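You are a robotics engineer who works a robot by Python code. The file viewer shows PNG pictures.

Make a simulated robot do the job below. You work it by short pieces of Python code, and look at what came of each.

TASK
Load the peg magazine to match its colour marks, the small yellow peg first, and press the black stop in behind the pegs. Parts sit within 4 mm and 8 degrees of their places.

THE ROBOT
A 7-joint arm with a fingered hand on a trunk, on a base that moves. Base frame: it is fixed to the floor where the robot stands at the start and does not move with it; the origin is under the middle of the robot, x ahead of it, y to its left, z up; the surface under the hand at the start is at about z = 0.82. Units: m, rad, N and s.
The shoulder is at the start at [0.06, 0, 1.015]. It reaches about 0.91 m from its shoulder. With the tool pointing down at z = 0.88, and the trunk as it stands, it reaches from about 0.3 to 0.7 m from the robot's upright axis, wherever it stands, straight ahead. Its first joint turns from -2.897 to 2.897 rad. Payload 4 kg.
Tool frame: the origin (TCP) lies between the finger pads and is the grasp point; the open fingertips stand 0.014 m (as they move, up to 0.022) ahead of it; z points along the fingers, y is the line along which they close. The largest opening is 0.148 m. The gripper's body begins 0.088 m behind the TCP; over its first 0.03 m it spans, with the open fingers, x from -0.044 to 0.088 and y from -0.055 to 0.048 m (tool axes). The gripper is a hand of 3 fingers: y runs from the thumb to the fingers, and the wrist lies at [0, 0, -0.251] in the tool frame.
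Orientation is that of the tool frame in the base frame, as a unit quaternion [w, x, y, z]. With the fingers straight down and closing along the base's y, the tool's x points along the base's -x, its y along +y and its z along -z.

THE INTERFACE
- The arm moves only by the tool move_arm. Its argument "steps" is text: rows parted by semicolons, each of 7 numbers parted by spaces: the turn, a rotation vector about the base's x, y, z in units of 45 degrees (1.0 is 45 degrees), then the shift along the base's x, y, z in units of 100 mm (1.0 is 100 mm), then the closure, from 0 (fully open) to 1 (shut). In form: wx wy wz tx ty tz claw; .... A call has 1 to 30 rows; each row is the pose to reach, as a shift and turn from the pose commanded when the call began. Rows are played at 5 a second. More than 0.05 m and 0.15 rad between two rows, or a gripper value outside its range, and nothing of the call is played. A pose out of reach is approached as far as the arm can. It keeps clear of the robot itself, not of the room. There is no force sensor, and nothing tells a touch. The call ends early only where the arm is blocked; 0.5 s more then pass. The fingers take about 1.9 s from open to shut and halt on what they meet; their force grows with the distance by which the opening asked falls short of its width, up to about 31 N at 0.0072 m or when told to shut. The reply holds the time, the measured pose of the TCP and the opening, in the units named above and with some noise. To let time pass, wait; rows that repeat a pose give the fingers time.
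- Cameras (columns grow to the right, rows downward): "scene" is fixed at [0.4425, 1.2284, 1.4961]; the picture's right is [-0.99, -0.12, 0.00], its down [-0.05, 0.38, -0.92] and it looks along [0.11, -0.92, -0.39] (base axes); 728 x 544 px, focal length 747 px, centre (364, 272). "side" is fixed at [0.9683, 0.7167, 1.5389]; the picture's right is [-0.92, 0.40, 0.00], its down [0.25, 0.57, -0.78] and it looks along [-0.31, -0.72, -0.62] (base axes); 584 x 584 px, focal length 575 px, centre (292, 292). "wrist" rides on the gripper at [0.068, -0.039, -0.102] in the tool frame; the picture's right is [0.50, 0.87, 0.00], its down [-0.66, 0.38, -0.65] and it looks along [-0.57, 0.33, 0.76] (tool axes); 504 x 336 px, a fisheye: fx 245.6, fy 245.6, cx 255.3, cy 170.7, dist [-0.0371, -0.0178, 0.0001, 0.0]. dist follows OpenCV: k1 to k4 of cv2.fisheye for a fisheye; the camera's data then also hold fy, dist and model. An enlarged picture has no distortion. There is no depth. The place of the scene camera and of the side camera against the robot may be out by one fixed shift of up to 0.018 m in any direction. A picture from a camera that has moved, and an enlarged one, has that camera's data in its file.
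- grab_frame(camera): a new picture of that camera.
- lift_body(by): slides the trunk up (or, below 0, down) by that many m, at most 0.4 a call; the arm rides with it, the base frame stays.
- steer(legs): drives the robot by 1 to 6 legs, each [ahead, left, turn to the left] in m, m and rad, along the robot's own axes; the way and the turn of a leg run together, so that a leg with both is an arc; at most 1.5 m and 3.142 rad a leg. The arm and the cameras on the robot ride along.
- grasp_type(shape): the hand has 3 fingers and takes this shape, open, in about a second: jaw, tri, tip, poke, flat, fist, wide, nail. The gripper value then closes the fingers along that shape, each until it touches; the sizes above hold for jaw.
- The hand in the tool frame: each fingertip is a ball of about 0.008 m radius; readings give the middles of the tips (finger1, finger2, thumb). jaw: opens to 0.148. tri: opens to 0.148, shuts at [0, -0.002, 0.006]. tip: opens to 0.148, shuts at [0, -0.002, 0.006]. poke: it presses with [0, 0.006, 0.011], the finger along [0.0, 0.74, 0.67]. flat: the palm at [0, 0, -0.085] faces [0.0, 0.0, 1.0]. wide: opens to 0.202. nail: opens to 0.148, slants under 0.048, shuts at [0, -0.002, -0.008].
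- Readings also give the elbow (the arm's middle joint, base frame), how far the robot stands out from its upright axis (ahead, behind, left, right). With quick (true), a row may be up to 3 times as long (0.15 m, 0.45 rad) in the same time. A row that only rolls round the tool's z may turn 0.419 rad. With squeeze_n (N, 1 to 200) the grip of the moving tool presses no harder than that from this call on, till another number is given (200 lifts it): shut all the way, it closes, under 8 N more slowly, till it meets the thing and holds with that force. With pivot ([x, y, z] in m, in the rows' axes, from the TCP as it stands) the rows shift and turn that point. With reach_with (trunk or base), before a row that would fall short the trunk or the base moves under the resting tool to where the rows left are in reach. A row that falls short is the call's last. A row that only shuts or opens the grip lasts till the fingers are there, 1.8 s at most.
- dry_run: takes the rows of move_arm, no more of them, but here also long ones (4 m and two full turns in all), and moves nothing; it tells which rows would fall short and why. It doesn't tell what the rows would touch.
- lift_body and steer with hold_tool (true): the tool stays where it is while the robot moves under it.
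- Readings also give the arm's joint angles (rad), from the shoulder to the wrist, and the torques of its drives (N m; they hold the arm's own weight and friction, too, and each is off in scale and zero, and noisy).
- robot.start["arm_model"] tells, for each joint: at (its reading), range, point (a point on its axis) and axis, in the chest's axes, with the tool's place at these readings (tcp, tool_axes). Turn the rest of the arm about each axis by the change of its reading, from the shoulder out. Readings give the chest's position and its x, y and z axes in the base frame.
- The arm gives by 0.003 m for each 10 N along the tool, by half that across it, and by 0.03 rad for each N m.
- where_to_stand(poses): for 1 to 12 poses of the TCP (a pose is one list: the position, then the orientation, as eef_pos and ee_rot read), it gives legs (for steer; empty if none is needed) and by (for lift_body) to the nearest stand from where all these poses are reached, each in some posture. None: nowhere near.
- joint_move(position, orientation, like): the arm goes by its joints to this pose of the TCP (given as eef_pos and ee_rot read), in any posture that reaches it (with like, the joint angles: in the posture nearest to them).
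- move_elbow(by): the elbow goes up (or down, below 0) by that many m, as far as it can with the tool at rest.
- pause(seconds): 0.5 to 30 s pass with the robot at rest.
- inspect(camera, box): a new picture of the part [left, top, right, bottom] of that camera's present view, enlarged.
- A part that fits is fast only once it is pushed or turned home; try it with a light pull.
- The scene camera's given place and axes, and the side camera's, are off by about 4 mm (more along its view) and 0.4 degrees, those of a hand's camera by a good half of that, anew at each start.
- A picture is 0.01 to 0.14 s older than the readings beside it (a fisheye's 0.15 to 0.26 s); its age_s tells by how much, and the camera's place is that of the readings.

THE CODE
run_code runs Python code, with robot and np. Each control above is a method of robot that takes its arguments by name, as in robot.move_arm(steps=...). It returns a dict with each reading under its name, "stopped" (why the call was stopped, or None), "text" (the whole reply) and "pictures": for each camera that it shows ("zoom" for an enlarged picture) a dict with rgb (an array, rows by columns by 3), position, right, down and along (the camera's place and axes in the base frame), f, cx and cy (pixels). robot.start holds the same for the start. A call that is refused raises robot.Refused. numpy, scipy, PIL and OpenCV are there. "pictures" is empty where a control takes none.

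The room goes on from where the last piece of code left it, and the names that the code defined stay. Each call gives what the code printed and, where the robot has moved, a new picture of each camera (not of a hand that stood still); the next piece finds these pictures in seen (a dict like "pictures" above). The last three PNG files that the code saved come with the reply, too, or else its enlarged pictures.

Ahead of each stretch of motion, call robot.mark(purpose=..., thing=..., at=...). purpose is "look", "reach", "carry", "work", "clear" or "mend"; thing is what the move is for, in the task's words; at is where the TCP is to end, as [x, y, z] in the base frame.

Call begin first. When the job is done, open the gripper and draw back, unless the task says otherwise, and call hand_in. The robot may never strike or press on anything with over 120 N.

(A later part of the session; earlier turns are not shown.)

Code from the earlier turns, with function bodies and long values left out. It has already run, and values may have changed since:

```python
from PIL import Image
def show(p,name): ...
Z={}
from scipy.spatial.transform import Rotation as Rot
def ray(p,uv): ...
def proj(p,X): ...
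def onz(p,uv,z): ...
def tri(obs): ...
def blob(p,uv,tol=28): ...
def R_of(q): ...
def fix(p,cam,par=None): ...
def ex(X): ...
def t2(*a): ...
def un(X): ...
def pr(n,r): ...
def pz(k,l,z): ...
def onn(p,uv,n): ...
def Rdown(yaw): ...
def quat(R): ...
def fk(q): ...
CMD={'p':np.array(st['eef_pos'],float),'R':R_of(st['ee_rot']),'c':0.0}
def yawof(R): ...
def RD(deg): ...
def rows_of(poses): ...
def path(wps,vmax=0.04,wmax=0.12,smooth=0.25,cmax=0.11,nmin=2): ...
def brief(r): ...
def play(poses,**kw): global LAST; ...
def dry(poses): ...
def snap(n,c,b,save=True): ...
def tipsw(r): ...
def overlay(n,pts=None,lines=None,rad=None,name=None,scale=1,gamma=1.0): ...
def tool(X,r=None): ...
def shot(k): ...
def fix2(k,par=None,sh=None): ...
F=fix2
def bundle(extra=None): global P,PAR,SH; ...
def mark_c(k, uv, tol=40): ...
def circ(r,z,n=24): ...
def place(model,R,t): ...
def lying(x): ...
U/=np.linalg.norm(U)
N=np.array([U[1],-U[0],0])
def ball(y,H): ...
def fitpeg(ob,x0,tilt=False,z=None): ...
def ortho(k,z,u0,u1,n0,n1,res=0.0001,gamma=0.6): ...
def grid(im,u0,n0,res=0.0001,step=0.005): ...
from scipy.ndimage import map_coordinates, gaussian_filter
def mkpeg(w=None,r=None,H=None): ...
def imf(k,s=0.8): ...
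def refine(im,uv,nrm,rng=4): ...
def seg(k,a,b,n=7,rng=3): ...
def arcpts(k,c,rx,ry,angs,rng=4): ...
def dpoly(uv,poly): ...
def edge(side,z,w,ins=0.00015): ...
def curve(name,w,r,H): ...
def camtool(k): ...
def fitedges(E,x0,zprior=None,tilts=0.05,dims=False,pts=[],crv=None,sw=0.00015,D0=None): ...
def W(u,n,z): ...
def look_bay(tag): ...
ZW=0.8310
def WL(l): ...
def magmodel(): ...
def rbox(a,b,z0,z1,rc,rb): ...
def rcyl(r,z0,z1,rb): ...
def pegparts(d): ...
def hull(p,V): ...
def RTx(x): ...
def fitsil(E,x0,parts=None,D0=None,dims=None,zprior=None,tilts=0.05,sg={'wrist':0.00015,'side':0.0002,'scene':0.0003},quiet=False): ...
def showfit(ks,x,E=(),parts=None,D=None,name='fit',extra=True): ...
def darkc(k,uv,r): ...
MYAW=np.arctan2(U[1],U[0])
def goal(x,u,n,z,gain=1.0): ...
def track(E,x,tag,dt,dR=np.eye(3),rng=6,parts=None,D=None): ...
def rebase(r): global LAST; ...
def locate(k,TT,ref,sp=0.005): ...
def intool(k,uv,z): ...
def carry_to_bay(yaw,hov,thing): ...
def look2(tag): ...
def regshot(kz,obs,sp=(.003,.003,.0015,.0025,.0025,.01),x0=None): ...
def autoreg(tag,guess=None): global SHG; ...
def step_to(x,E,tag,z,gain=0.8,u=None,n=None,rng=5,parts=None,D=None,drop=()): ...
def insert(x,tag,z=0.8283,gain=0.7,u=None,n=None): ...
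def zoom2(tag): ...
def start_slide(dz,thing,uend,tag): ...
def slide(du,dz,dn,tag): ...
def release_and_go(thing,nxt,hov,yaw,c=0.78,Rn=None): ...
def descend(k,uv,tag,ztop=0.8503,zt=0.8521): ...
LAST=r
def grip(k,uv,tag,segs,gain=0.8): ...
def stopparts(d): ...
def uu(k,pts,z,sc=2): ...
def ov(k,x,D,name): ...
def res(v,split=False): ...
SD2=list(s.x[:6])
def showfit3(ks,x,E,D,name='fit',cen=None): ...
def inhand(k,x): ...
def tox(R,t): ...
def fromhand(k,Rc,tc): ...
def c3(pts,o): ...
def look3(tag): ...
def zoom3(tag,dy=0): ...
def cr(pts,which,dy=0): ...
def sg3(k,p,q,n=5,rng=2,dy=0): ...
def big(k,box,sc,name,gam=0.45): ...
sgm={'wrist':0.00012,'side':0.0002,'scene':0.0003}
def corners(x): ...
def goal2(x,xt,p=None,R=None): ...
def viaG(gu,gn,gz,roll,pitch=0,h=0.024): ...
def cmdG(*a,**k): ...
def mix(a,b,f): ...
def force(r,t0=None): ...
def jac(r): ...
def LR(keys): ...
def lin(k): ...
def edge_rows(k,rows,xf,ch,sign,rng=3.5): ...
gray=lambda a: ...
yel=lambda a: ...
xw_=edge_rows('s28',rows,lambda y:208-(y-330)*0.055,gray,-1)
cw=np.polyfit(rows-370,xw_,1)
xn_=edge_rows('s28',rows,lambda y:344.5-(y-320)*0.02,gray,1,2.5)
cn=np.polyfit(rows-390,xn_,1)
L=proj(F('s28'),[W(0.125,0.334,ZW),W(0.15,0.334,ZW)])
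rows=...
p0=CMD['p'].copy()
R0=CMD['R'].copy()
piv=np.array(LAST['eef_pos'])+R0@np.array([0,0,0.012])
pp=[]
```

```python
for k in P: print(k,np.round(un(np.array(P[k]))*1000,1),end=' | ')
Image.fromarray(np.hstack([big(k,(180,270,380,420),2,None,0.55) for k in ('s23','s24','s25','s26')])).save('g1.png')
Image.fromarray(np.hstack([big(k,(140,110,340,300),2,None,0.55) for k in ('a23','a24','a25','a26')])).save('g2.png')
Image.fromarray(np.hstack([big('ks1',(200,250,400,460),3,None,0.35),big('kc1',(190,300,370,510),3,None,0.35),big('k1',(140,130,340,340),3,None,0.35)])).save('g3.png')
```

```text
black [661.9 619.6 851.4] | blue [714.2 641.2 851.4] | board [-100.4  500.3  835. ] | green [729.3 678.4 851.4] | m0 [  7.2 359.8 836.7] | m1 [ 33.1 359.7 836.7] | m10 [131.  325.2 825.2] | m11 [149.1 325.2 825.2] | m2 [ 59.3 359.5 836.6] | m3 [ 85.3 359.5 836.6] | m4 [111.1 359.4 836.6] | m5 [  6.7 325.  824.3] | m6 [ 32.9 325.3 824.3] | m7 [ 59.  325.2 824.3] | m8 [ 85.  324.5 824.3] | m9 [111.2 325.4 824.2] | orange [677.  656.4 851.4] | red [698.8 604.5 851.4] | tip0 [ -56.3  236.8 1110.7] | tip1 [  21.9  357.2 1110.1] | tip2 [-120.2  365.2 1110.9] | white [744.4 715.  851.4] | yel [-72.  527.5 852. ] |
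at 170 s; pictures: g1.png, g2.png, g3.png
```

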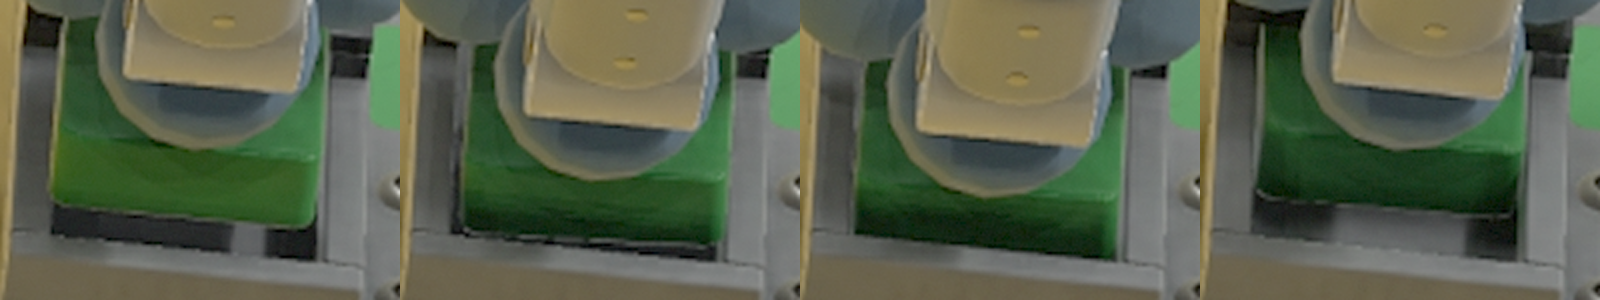

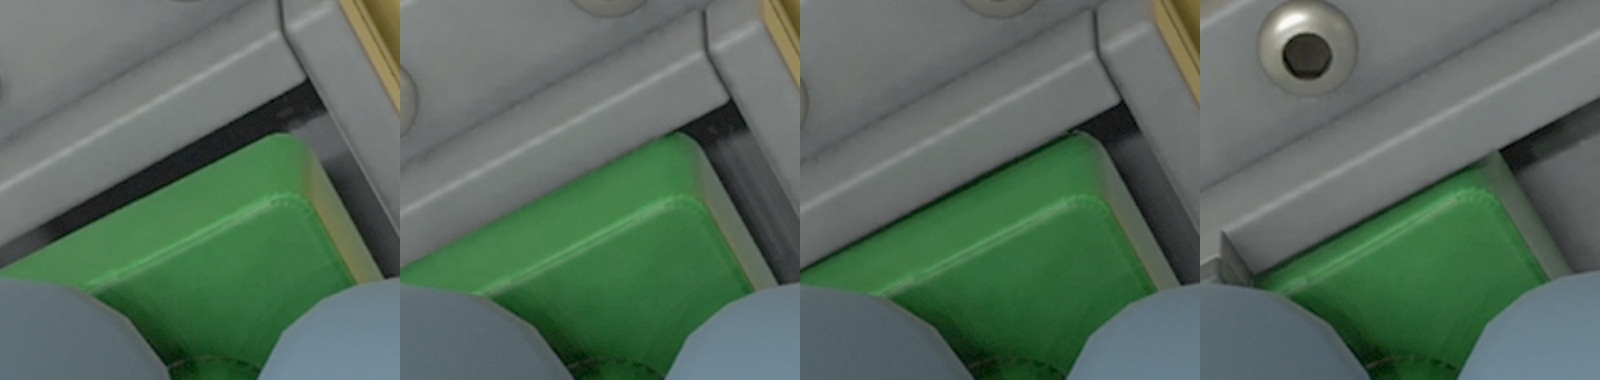

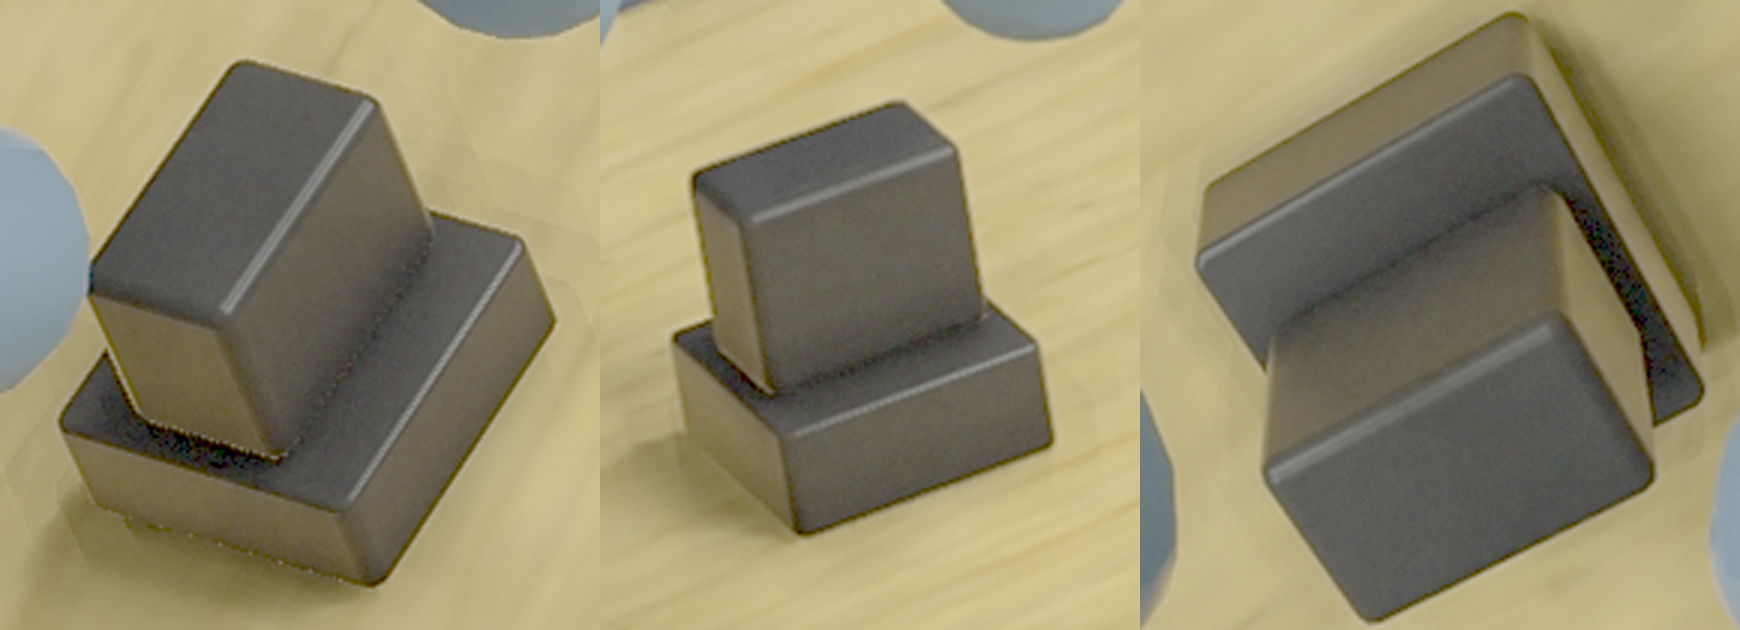

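```python
p0=CMD['p'].copy();R0=CMD['R'].copy();print(un(p0))
pp=[]
for f,h in [(0.3,0.002),(0.6,0.0045),(0.9,0.007),(1,0.009),(1,0.009),(1,0.009)]:
    dR=Rot.from_rotvec(U*np.radians(1.0)*f).as_matrix()
    pp.append((p0+W(0.0005*f,-0.0008*f,-h),dR@R0,1))
play(pp);look3('43');zoom3('43');force(LAST)
LR(['s28','s42','s43'])
```

```text
[0.1379 0.3458 0.8321]
time_s: 171.3
eef_pos: [0.3661, -0.075, 0.8534]
ee_rot: [-0.05, 0.71, 0.702, -0.016]
grip_width: 0.0173
shape: jaw
fingertips: [[0.0139, 0.008, 0.0051], [-0.0118, 0.0076, 0.0027], [0.0002, -0.0126, 0.0051]]
joint angles: [0.684, 1.021, -0.737, 1.611, 0.723, 0.834, -2.246]
joint torques: [1.23, -11.47, -2.6, -3.33, -0.1, -1.08, -0.01]
elbow: [0.5508, 0.1182, 1.2959]
joints allow a turn about the tool's z of: [5.411, -1.92]
trunk travel left (down, up): [-0.579, 0.011]
robot x, y, heading: [0.431, 0.4443, -0.574]
stands out: [0.351, 0.326, 0.325, 0.52]
chest position: [0.431, 0.4456, 1.1435]
chest axes: [[0.8402, -0.5423, 0.0003], [0.5423, 0.8402, -0.0011], [0.0004, 0.0011, 1.0]]
stopped in row 4: the arm was blocked; the commanded pose is now the measured one
t 171.3 stopped stopped in row 4: the arm was blocked; the commanded pose is now the measured one pos [ 0.3661 -0.075   0.8534] un [0.1378 0.3474 0.8534] err mm [ 1.6446 -1.8644 30.3181] yaw -0.52 z [-0.093   0.0486 -0.9945] w 0.0173
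 tips [[0.0139, 0.008, 0.0051], [-0.0118, 0.0076, 0.0027], [0.0002, -0.0126, 0.0051]] 
 q [0.684, 1.021, -0.737, 1.611, 0.723, 0.834, -2.246] tau [1.23, -11.47, -2.6, -3.33, -0.1, -1.08, -0.01] chest [0.431, 0.4456, 1.1435] robot [0.431, 0.4443, -0.574]
force on tool u,n,z [ 6.3  1.6 13.4] fk [0.137  0.3468 0.8551]
at 171 s; pictures: scene, wrist, side, s43.png, z.png, L.png
```

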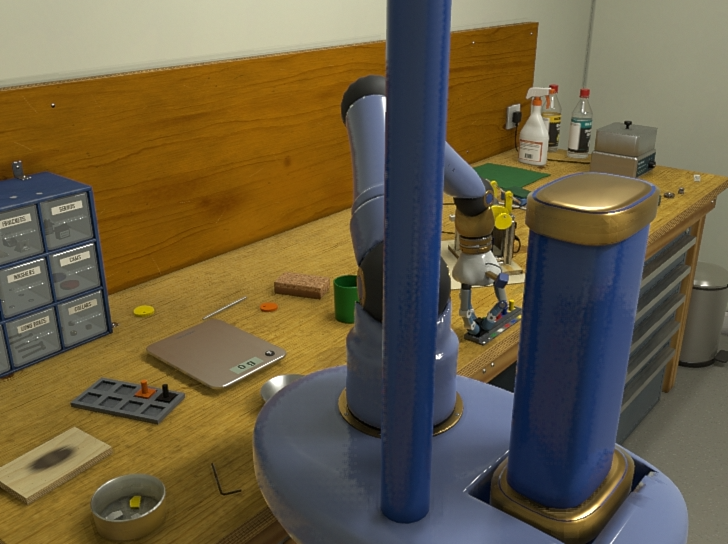

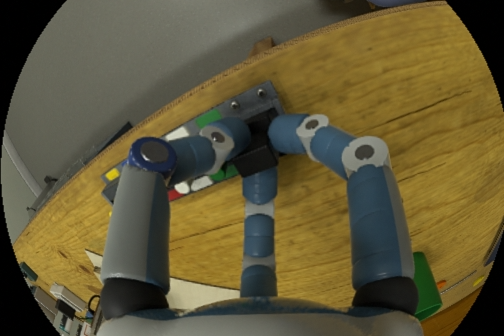

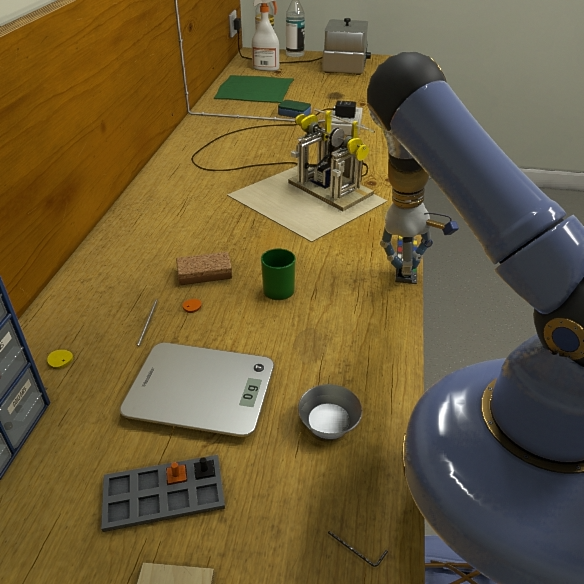

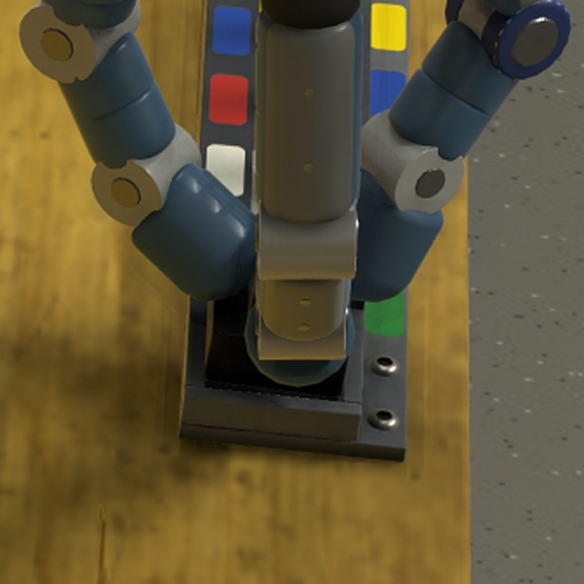

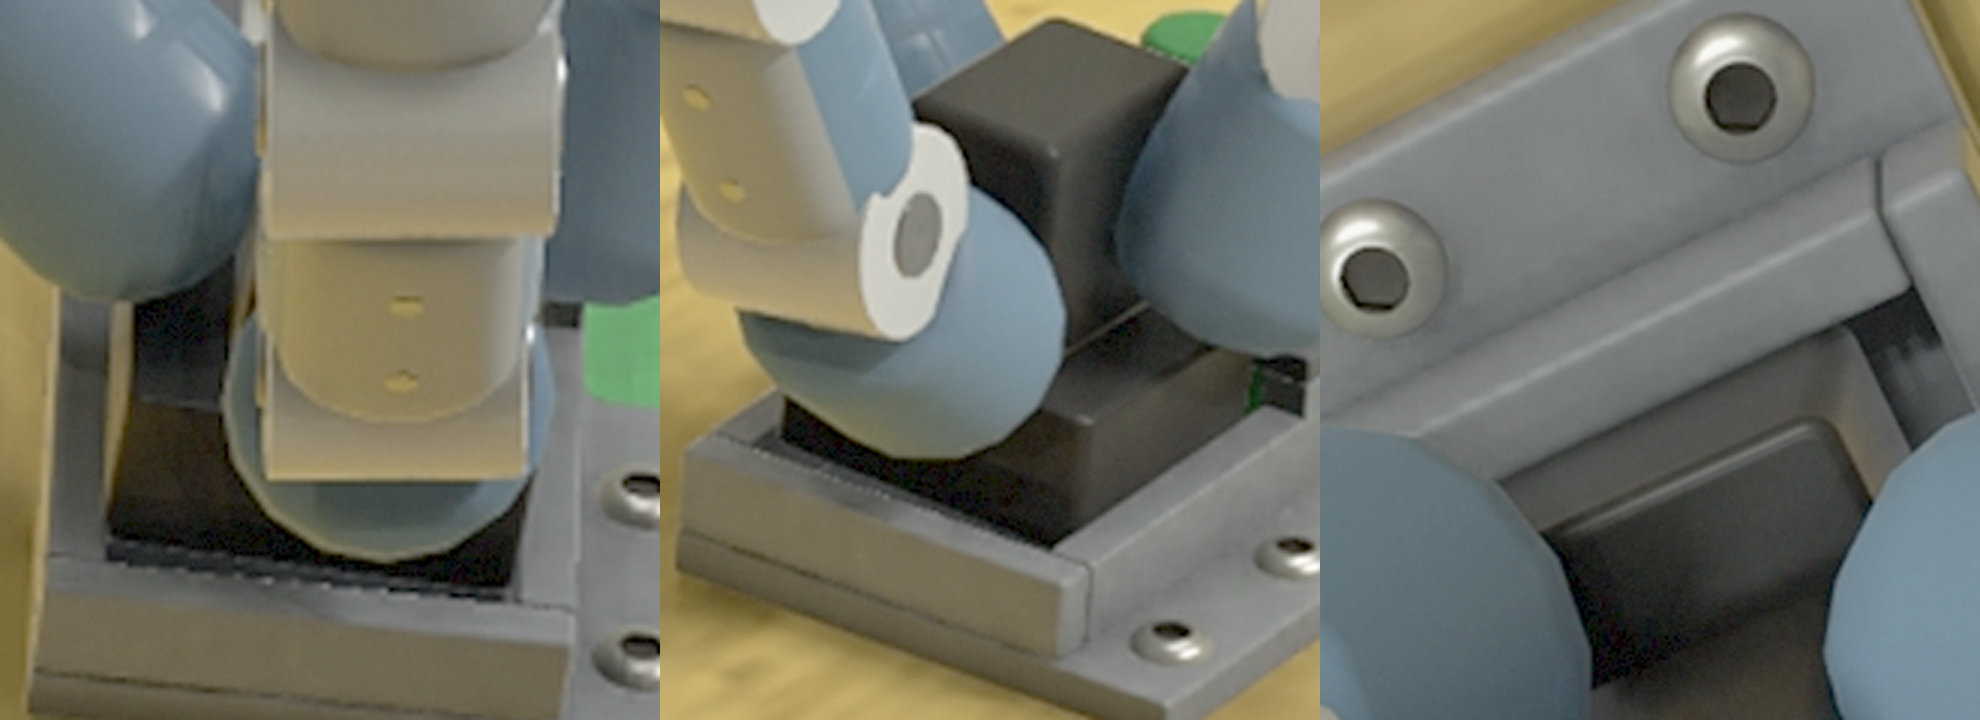

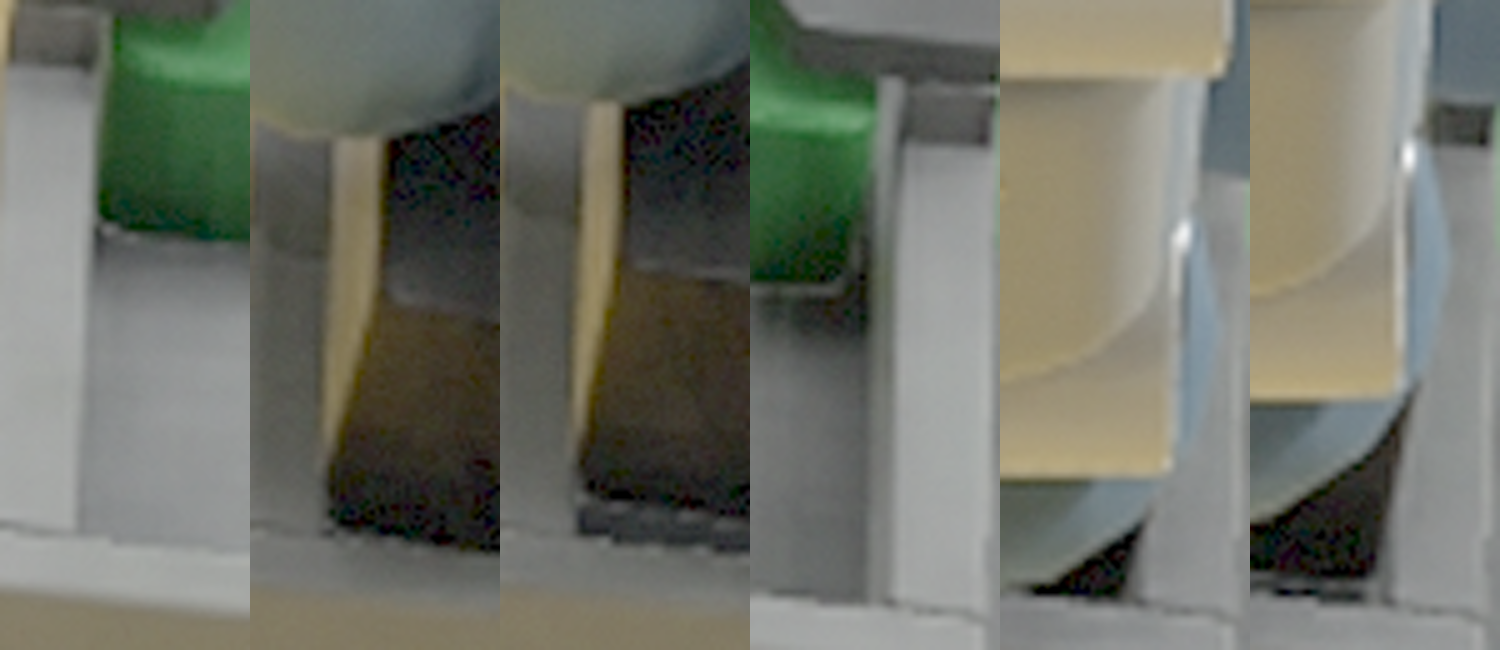

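```python
CMD['p']=W(0.1365,0.3469,0.8500);CMD['R']=R_of(LAST['ee_rot']);CMD['c']=1
p0=CMD['p'].copy();R0=CMD['R'].copy()
robot.mark(purpose='mend',thing='black stop',at=list(W(0.140,0.3452,0.8583)))
pp=[]
for f,g_ in [(0.2,0.35),(0.5,0.65),(0.8,0.88),(1,1),(1,1)]:
    pp.append((p0+W(0.0035*f,-0.0017*f,0.0083*g_),Rot.from_rotvec(-U*np.radians(3.0)*f).as_matrix()@R0,1))
play(pp);look3('44');zoom3('44');force(LAST)
LR(['s28','s43','s44'])
def farx(k,guess=204.0):
    rows=np.arange(320,360);xb_=edge_rows(k,rows,lambda y:guess-(y-370)*0.05,yel,1,4);c1=np.polyfit(rows-340,xb_,1)
    print(k,'slope %.3f'%c1[0],'sd %.2f'%np.std(xb_-np.polyval(c1,rows-340)),'far overlap mm %.2f'%((np.polyval(cw,-30)-c1[1])/5.15))
for k in ('s31','s39','s40','s42','s43','s44'): farx(k)
```

```text
t 172.8 stopped None pos [ 0.3661 -0.0727  0.858 ] un [0.1397 0.3461 0.858 ] err mm [ 0.6055 -0.7501 -0.3   ] yaw -0.54 z [-0.0494  0.0215 -0.9985] w 0.0143
 tips [[0.0127, 0.0066, 0.0045], [-0.0118, 0.0098, 0.005], [0.0002, -0.0126, 0.0051]] 
 q [0.719, 0.983, -0.705, 1.649, 0.749, 0.812, -2.299] tau [0.21, -16.6, -3.79, -3.87, -0.22, 0.08, 0.06] chest [0.4308, 0.4447, 1.1437] robot [0.431, 0.4444, -0.574]
force on tool u,n,z [ 0.8  1.2 -0.3] fk [0.1401 0.3446 0.857 ]
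s31 slope -0.025 sd 0.19 far overlap mm 0.64
s39 slope -0.056 sd 0.11 far overlap mm 0.13
s40 slope -0.057 sd 0.13 far overlap mm 0.10
s42 slope -0.057 sd 0.22 far overlap mm 0.07
s43 slope -0.064 sd 0.20 far overlap mm 0.10
code134:7: RuntimeWarning: invalid value encountered in scalar divide
  out.append(w@xs_/w.sum())
s44 slope nan sd nan far overlap mm nan
at 173 s; pictures: scene, wrist, side, s44.png, z.png, L.png
```

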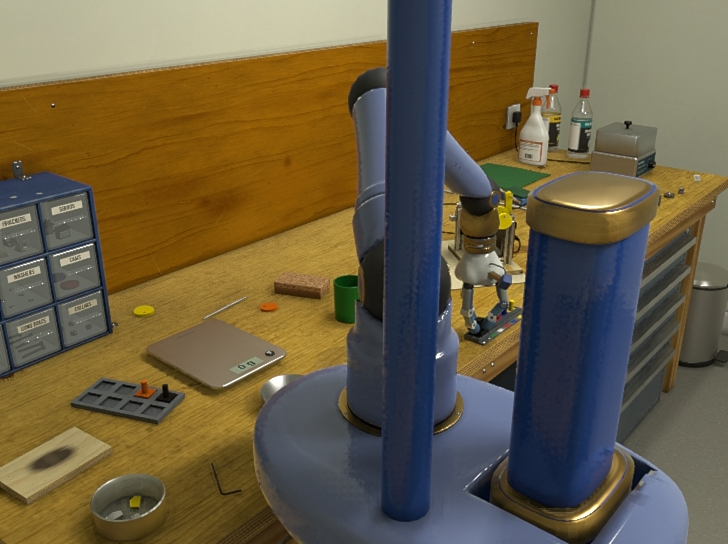

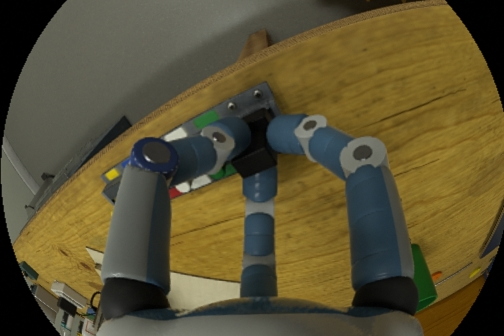

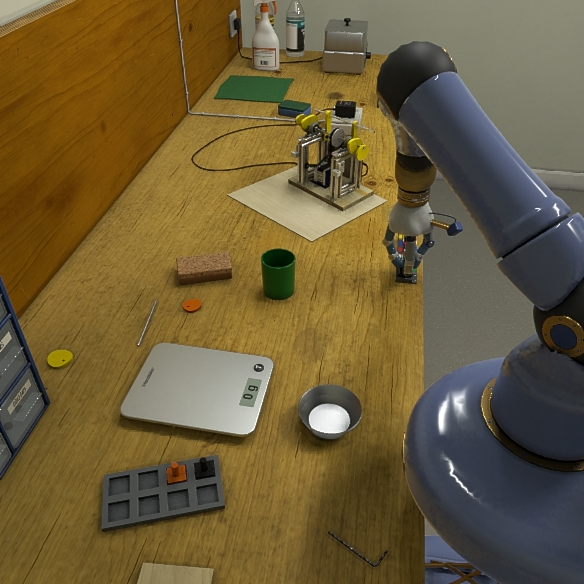

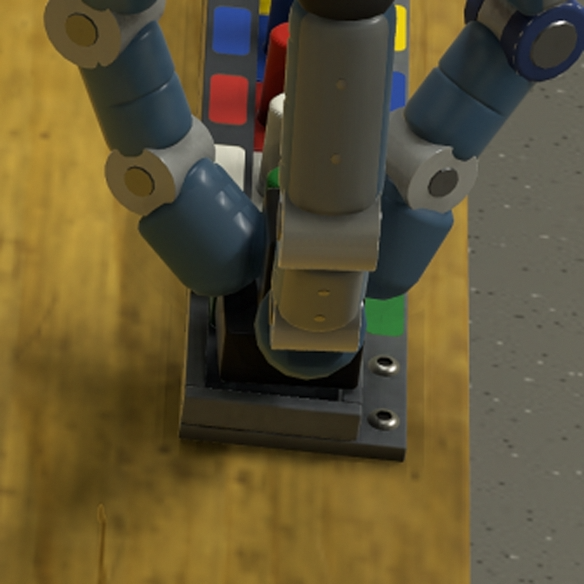

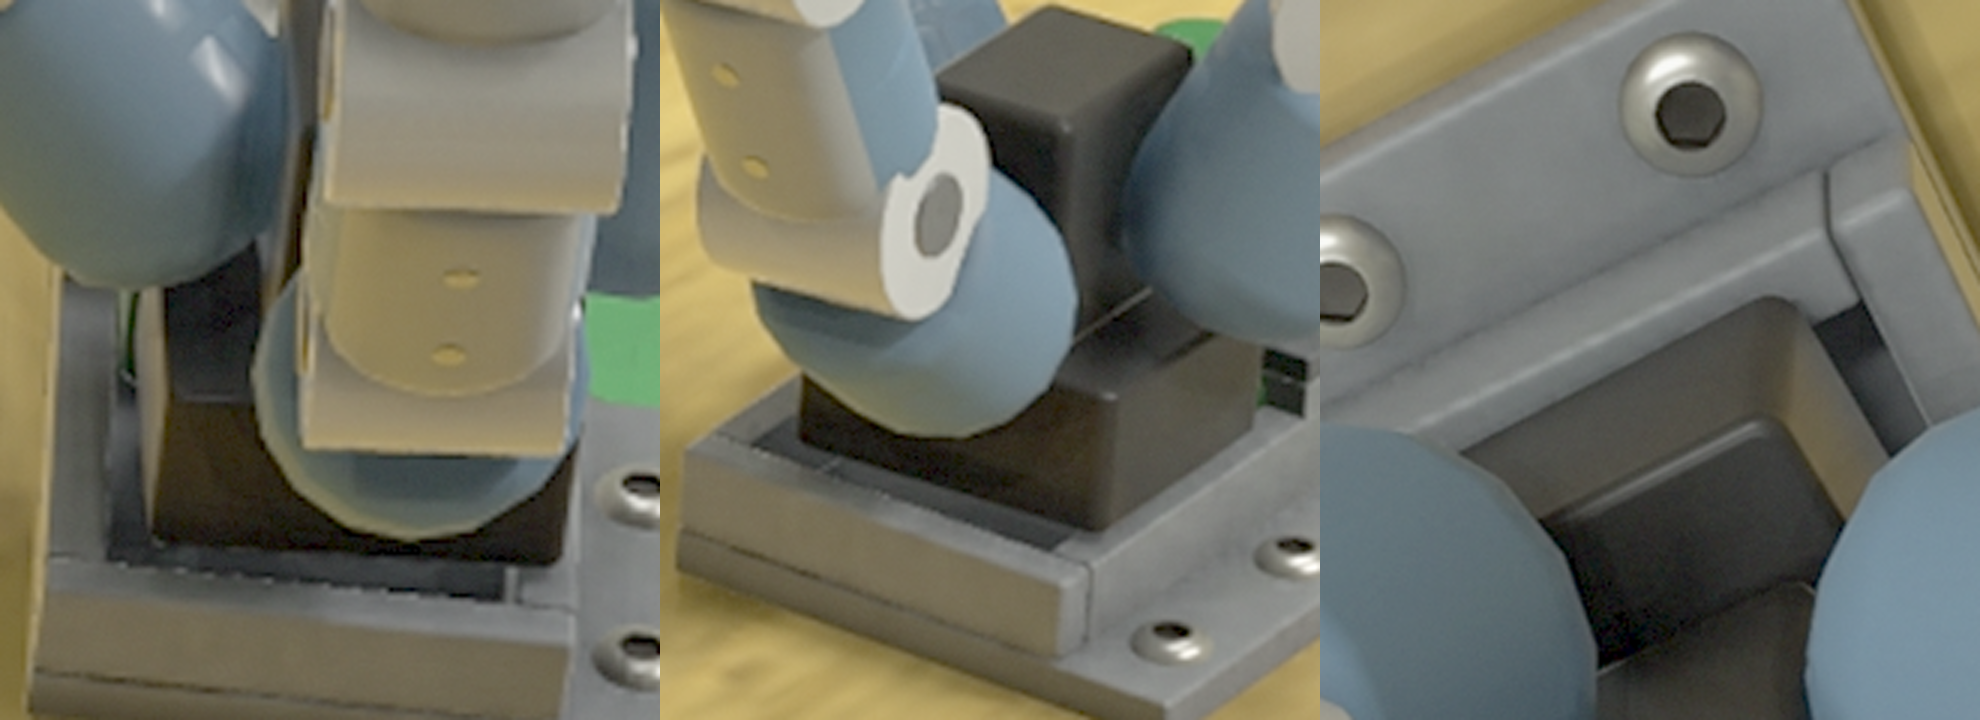

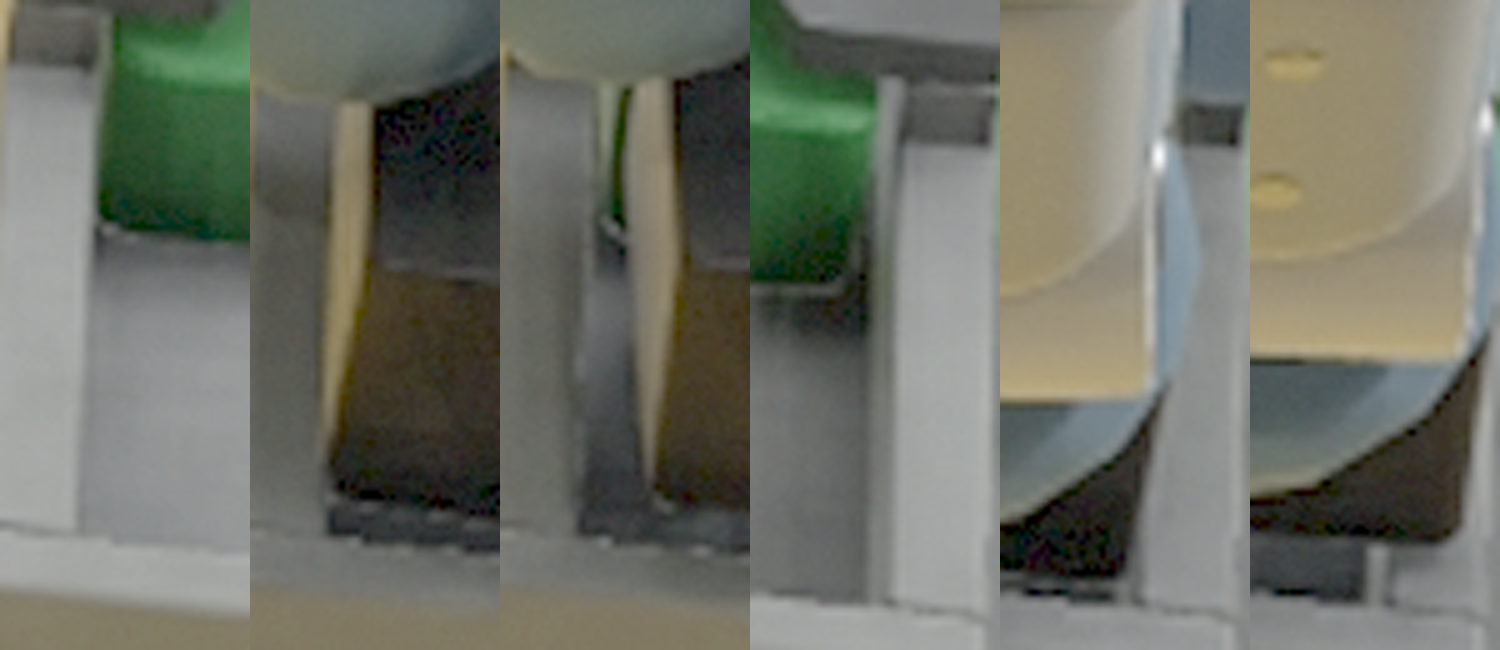

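```python
autoreg('44',guess=[(123,195),(253,138)])
a,s_,c_='a44','s44','c44'
Ew=[(a,'b',sg3(a,(1490,435),(1740,304),7,2)),(a,'b',sg3(a,(1808,318),(1880,440),6,2))]
big('a44',(0,0,504,504),2,'w44')
snap('d44','wrist',[215,95,300,185],save=False)
r=robot.inspect(camera='side',box=[392,252,422,282]);Image.fromarray((255*(np.asarray(r['pictures']['zoom']['rgb'])/255.)**0.4).astype(np.uint8)).save('sz.png')
```

```text
shot corr [ 0.9148  0.4066  0.463   0.0276 -0.0018 -2.3146] res [-0.4 -0.   0.4  0.1]
9 [ 0.5 -1. ] 0.97; 8 [ 3.8 -1.7] 0.7; 5 [ 1.9 -0.3] 0.75; shot corr [ 0.8747  0.7304  1.2971 -0.1645  0.1759  1.6539] res [-0.1 -0.6  0.4  0.  -0.2  0.5]
at 173 s; pictures: w44.png, sz.png
```

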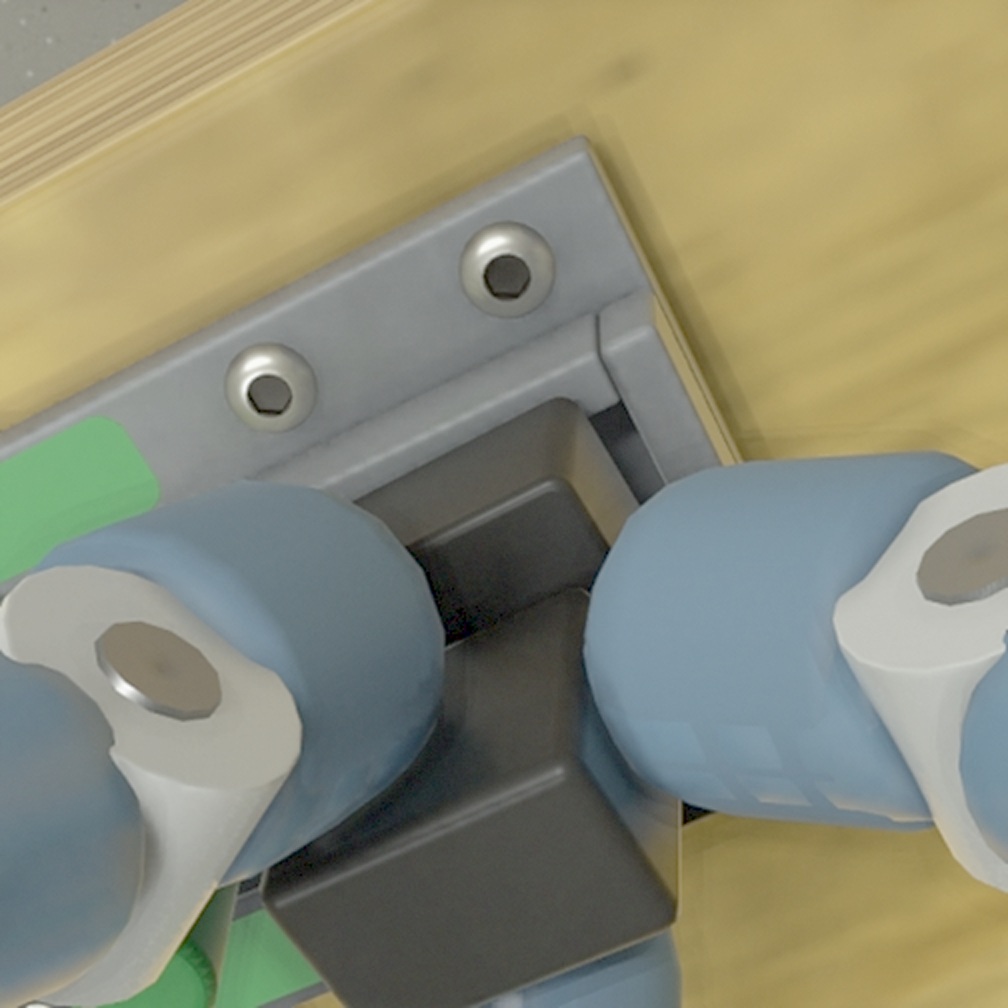

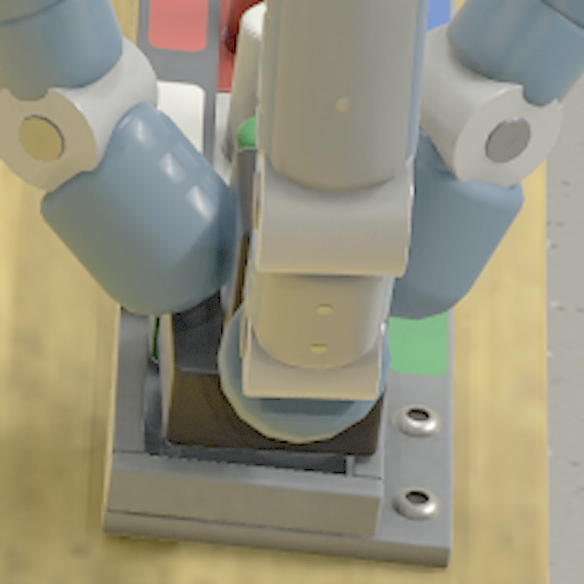

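```python
Ew=[(a,'b',sg3(a,(1490,435),(1740,304),7,2)),(a,'b',sg3(a,(1808,318),(1880,440),6,2)),(a,'s',seg(a,(136,458),(165,498),4,3)),(a,'s',seg(a,(250,498),(330,467),6,3)),(a,'s',seg(a,(340,415),(339,452),3,3))]
Ef=[(s_,'b',cr([(139,330),(140,400),(144,470),(148,520)],'s')),(s_,'b',cr([(180,545),(300,551),(420,557),(540,564)],'s')),(s_,'b',cr([(563,545),(568,505),(574,460)],'s')),
   (c_,'b',sg3(c_,(801,385),(799,432),4)),(c_,'b',sg3(c_,(820,449),(1075,525),7)),(c_,'b',sg3(c_,(1120,524),(1240,438),6)),(c_,'b',sg3(c_,(1260,355),(1255,420),4)),(c_,'s',sg3(c_,(950,68),(1038,9),5)),(c_,'s',sg3(c_,(1068,8),(1165,38),5))]
xx=np.array(list(W(0.137,0.3455,0.831))+[MYAW+0.06,0,0])
x44=fitsil(Ew+Ef,xx,stopparts,SD2,tilts=0.2,sg=sgm)
xw=fitsil(Ew,xx,stopparts,SD2,tilts=0.05,zprior=(x44[2],0.0007))
xf=fitsil(Ef,xx,stopparts,SD2,tilts=0.1)
xd=fitsil(Ew+Ef,xx,stopparts,SD2,tilts=0.2,sg=sgm,dims=0.0004)
showfit3([a,s_,c_],x44,Ew+Ef,SD2);corners(x44);E44=Ew+Ef
```

```text
un mm [138.9532 344.9223 831.1673] yaw-mag 2.53 tilt about u,n [1.4858 3.4402] dims [] rms 1.13
  res [('a44', 'b', -0.03, 0.08), ('a44', 'b', -0.06, 0.11), ('a44', 's', 0.01, 0.04), ('a44', 's', -0.05, 0.14), ('a44', 's', -0.04, 0.01), ('s44', 'b', -0.48, 0.09), ('s44', 'b', 0.3, 0.08), ('s44', 'b', 0.04, 0.01), ('c44', 'b', 0.34, 0.03), ('c44', 'b', 0.17, 0.03), ('c44', 'b', -0.24, 0.11), ('c44', 'b', -0.49, 0.11), ('c44', 's', 0.44, 0.12), ('c44', 's', 0.06, 0.02)]
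un mm [139.1234 344.8624 831.3258] yaw-mag 3.06 tilt about u,n [1.5213 3.6384] dims [] rms 0.64
  res [('a44', 'b', -0.0, 0.05), ('a44', 'b', -0.01, 0.12), ('a44', 's', 0.01, 0.03), ('a44', 's', -0.01, 0.14), ('a44', 's', 0.03, 0.02)]
un mm [137.6944 345.2546 830.4806] yaw-mag 3.66 tilt about u,n [0.9904 3.8441] dims [] rms 0.50
  res [('s44', 'b', -0.13, 0.11), ('s44', 'b', 0.02, 0.06), ('s44', 'b', -0.16, 0.02), ('c44', 'b', -0.16, 0.01), ('c44', 'b', 0.05, 0.03), ('c44', 'b', 0.07, 0.05), ('c44', 'b', -0.22, 0.1), ('c44', 's', 0.04, 0.08), ('c44', 's', 0.09, 0.02)]
un mm [138.7616 345.0026 831.3143] yaw-mag 2.38 tilt about u,n [1.4281 3.2644] dims [25.7977 26.8484 12.5721 21.5296 13.6647 31.4548] rms 0.96
  res [('a44', 'b', 0.02, 0.09), ('a44', 'b', -0.06, 0.1), ('a44', 's', 0.01, 0.04), ('a44', 's', -0.04, 0.14), ('a44', 's', -0.01, 0.0), ('s44', 'b', -0.23, 0.1), ('s44', 'b', 0.21, 0.1), ('s44', 'b', 0.13, 0.01), ('c44', 'b', 0.58, 0.03), ('c44', 'b', 0.06, 0.03), ('c44', 'b', -0.27, 0.11), ('c44', 'b', -0.21, 0.11), ('c44', 's', 0.39, 0.12), ('c44', 's', -0.07, 0.02)]
rear near [151.03 331.14 832.25]
rear far [152.22 357.6  831.64]
front near [125.69 332.24 830.7 ]
front far [126.88 358.7  830.08]
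at 173 s; pictures: fit.png
```

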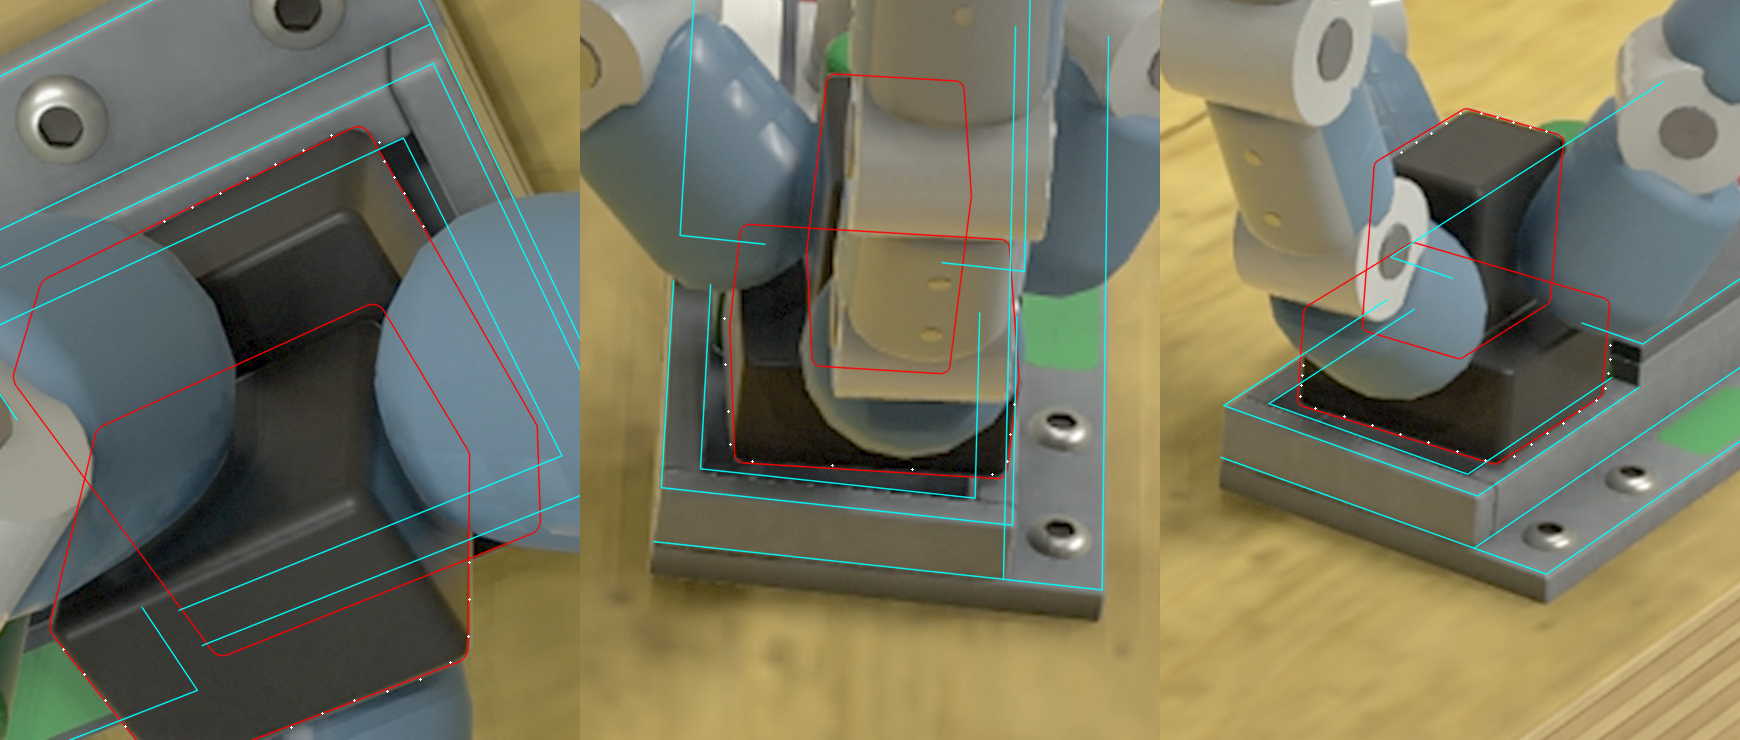

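```python
xn=np.array(list(W(0.1387,0.3450,0.8310))+[MYAW+np.radians(3.0),np.radians(1.3),np.radians(3.5)])
BASE=(xn.copy(),CMD['p'].copy(),CMD['R'].copy())
cur=(CMD['p'].copy(),CMD['R'].copy(),1)
A1=cmdG(0.1379,0.3471,0.8316+0.024,0);A=cmdG(0.1379,0.3471,0.8303+0.024,0)
pp=[mix(cur,A1,0.35),mix(cur,A1,0.75),A1,mix(A1,A,0.6),A,A]
pp[0]=(pp[0][0]+[0,0,0.0005],pp[0][1],1)
for q in pp: print(np.round((un(q[0])-un(CMD['p']))*1000,2),np.round(np.degrees(Rot.from_matrix(q[1]@CMD['R'].T).as_rotvec())@np.array([U,N,[0,0,1]]).T,2))
play(pp);look3('45');zoom3('45');force(LAST)
LR(['s28','s39','s45'])
try: farx('s45',206)
except Exception as e: print(e)
```

```text
[0.31 0.57 0.66] [-0.42 -1.24 -1.05]
[0.66 1.23 0.35] [-0.91 -2.65 -2.25]
[0.88 1.64 0.47] [-1.21 -3.53 -3.  ]
[ 0.88  1.64 -0.31] [-1.21 -3.53 -3.  ]
[ 0.88  1.64 -0.83] [-1.21 -3.53 -3.  ]
[ 0.88  1.64 -0.83] [-1.21 -3.53 -3.  ]
t 174.1 stopped None pos [ 0.3663 -0.0719  0.8551] un [0.1405 0.3458 0.8551] err mm [-1.0477  0.2089 -2.3672] yaw -3.56 z [-0.0633 -0.0377 -0.9973] w 0.0144
 tips [[0.0127, 0.0066, 0.0045], [-0.0127, 0.0091, 0.0047], [0.0002, -0.0126, 0.0051]] 
 q [0.705, 0.951, -0.693, 1.719, 0.796, 0.716, -2.299] tau [-0.03, -16.75, -3.45, -4.05, -0.06, -0.02, 0.02] chest [0.4308, 0.4447, 1.1437] robot [0.431, 0.4444, -0.574]
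force on tool u,n,z [ 1.   0.5 -0.1] fk [0.1408 0.3462 0.856 ]
s45 slope -0.048 sd 0.19 far overlap mm -0.04
at 174 s; pictures: scene, wrist, side, s45.png, z.png, L.png
```

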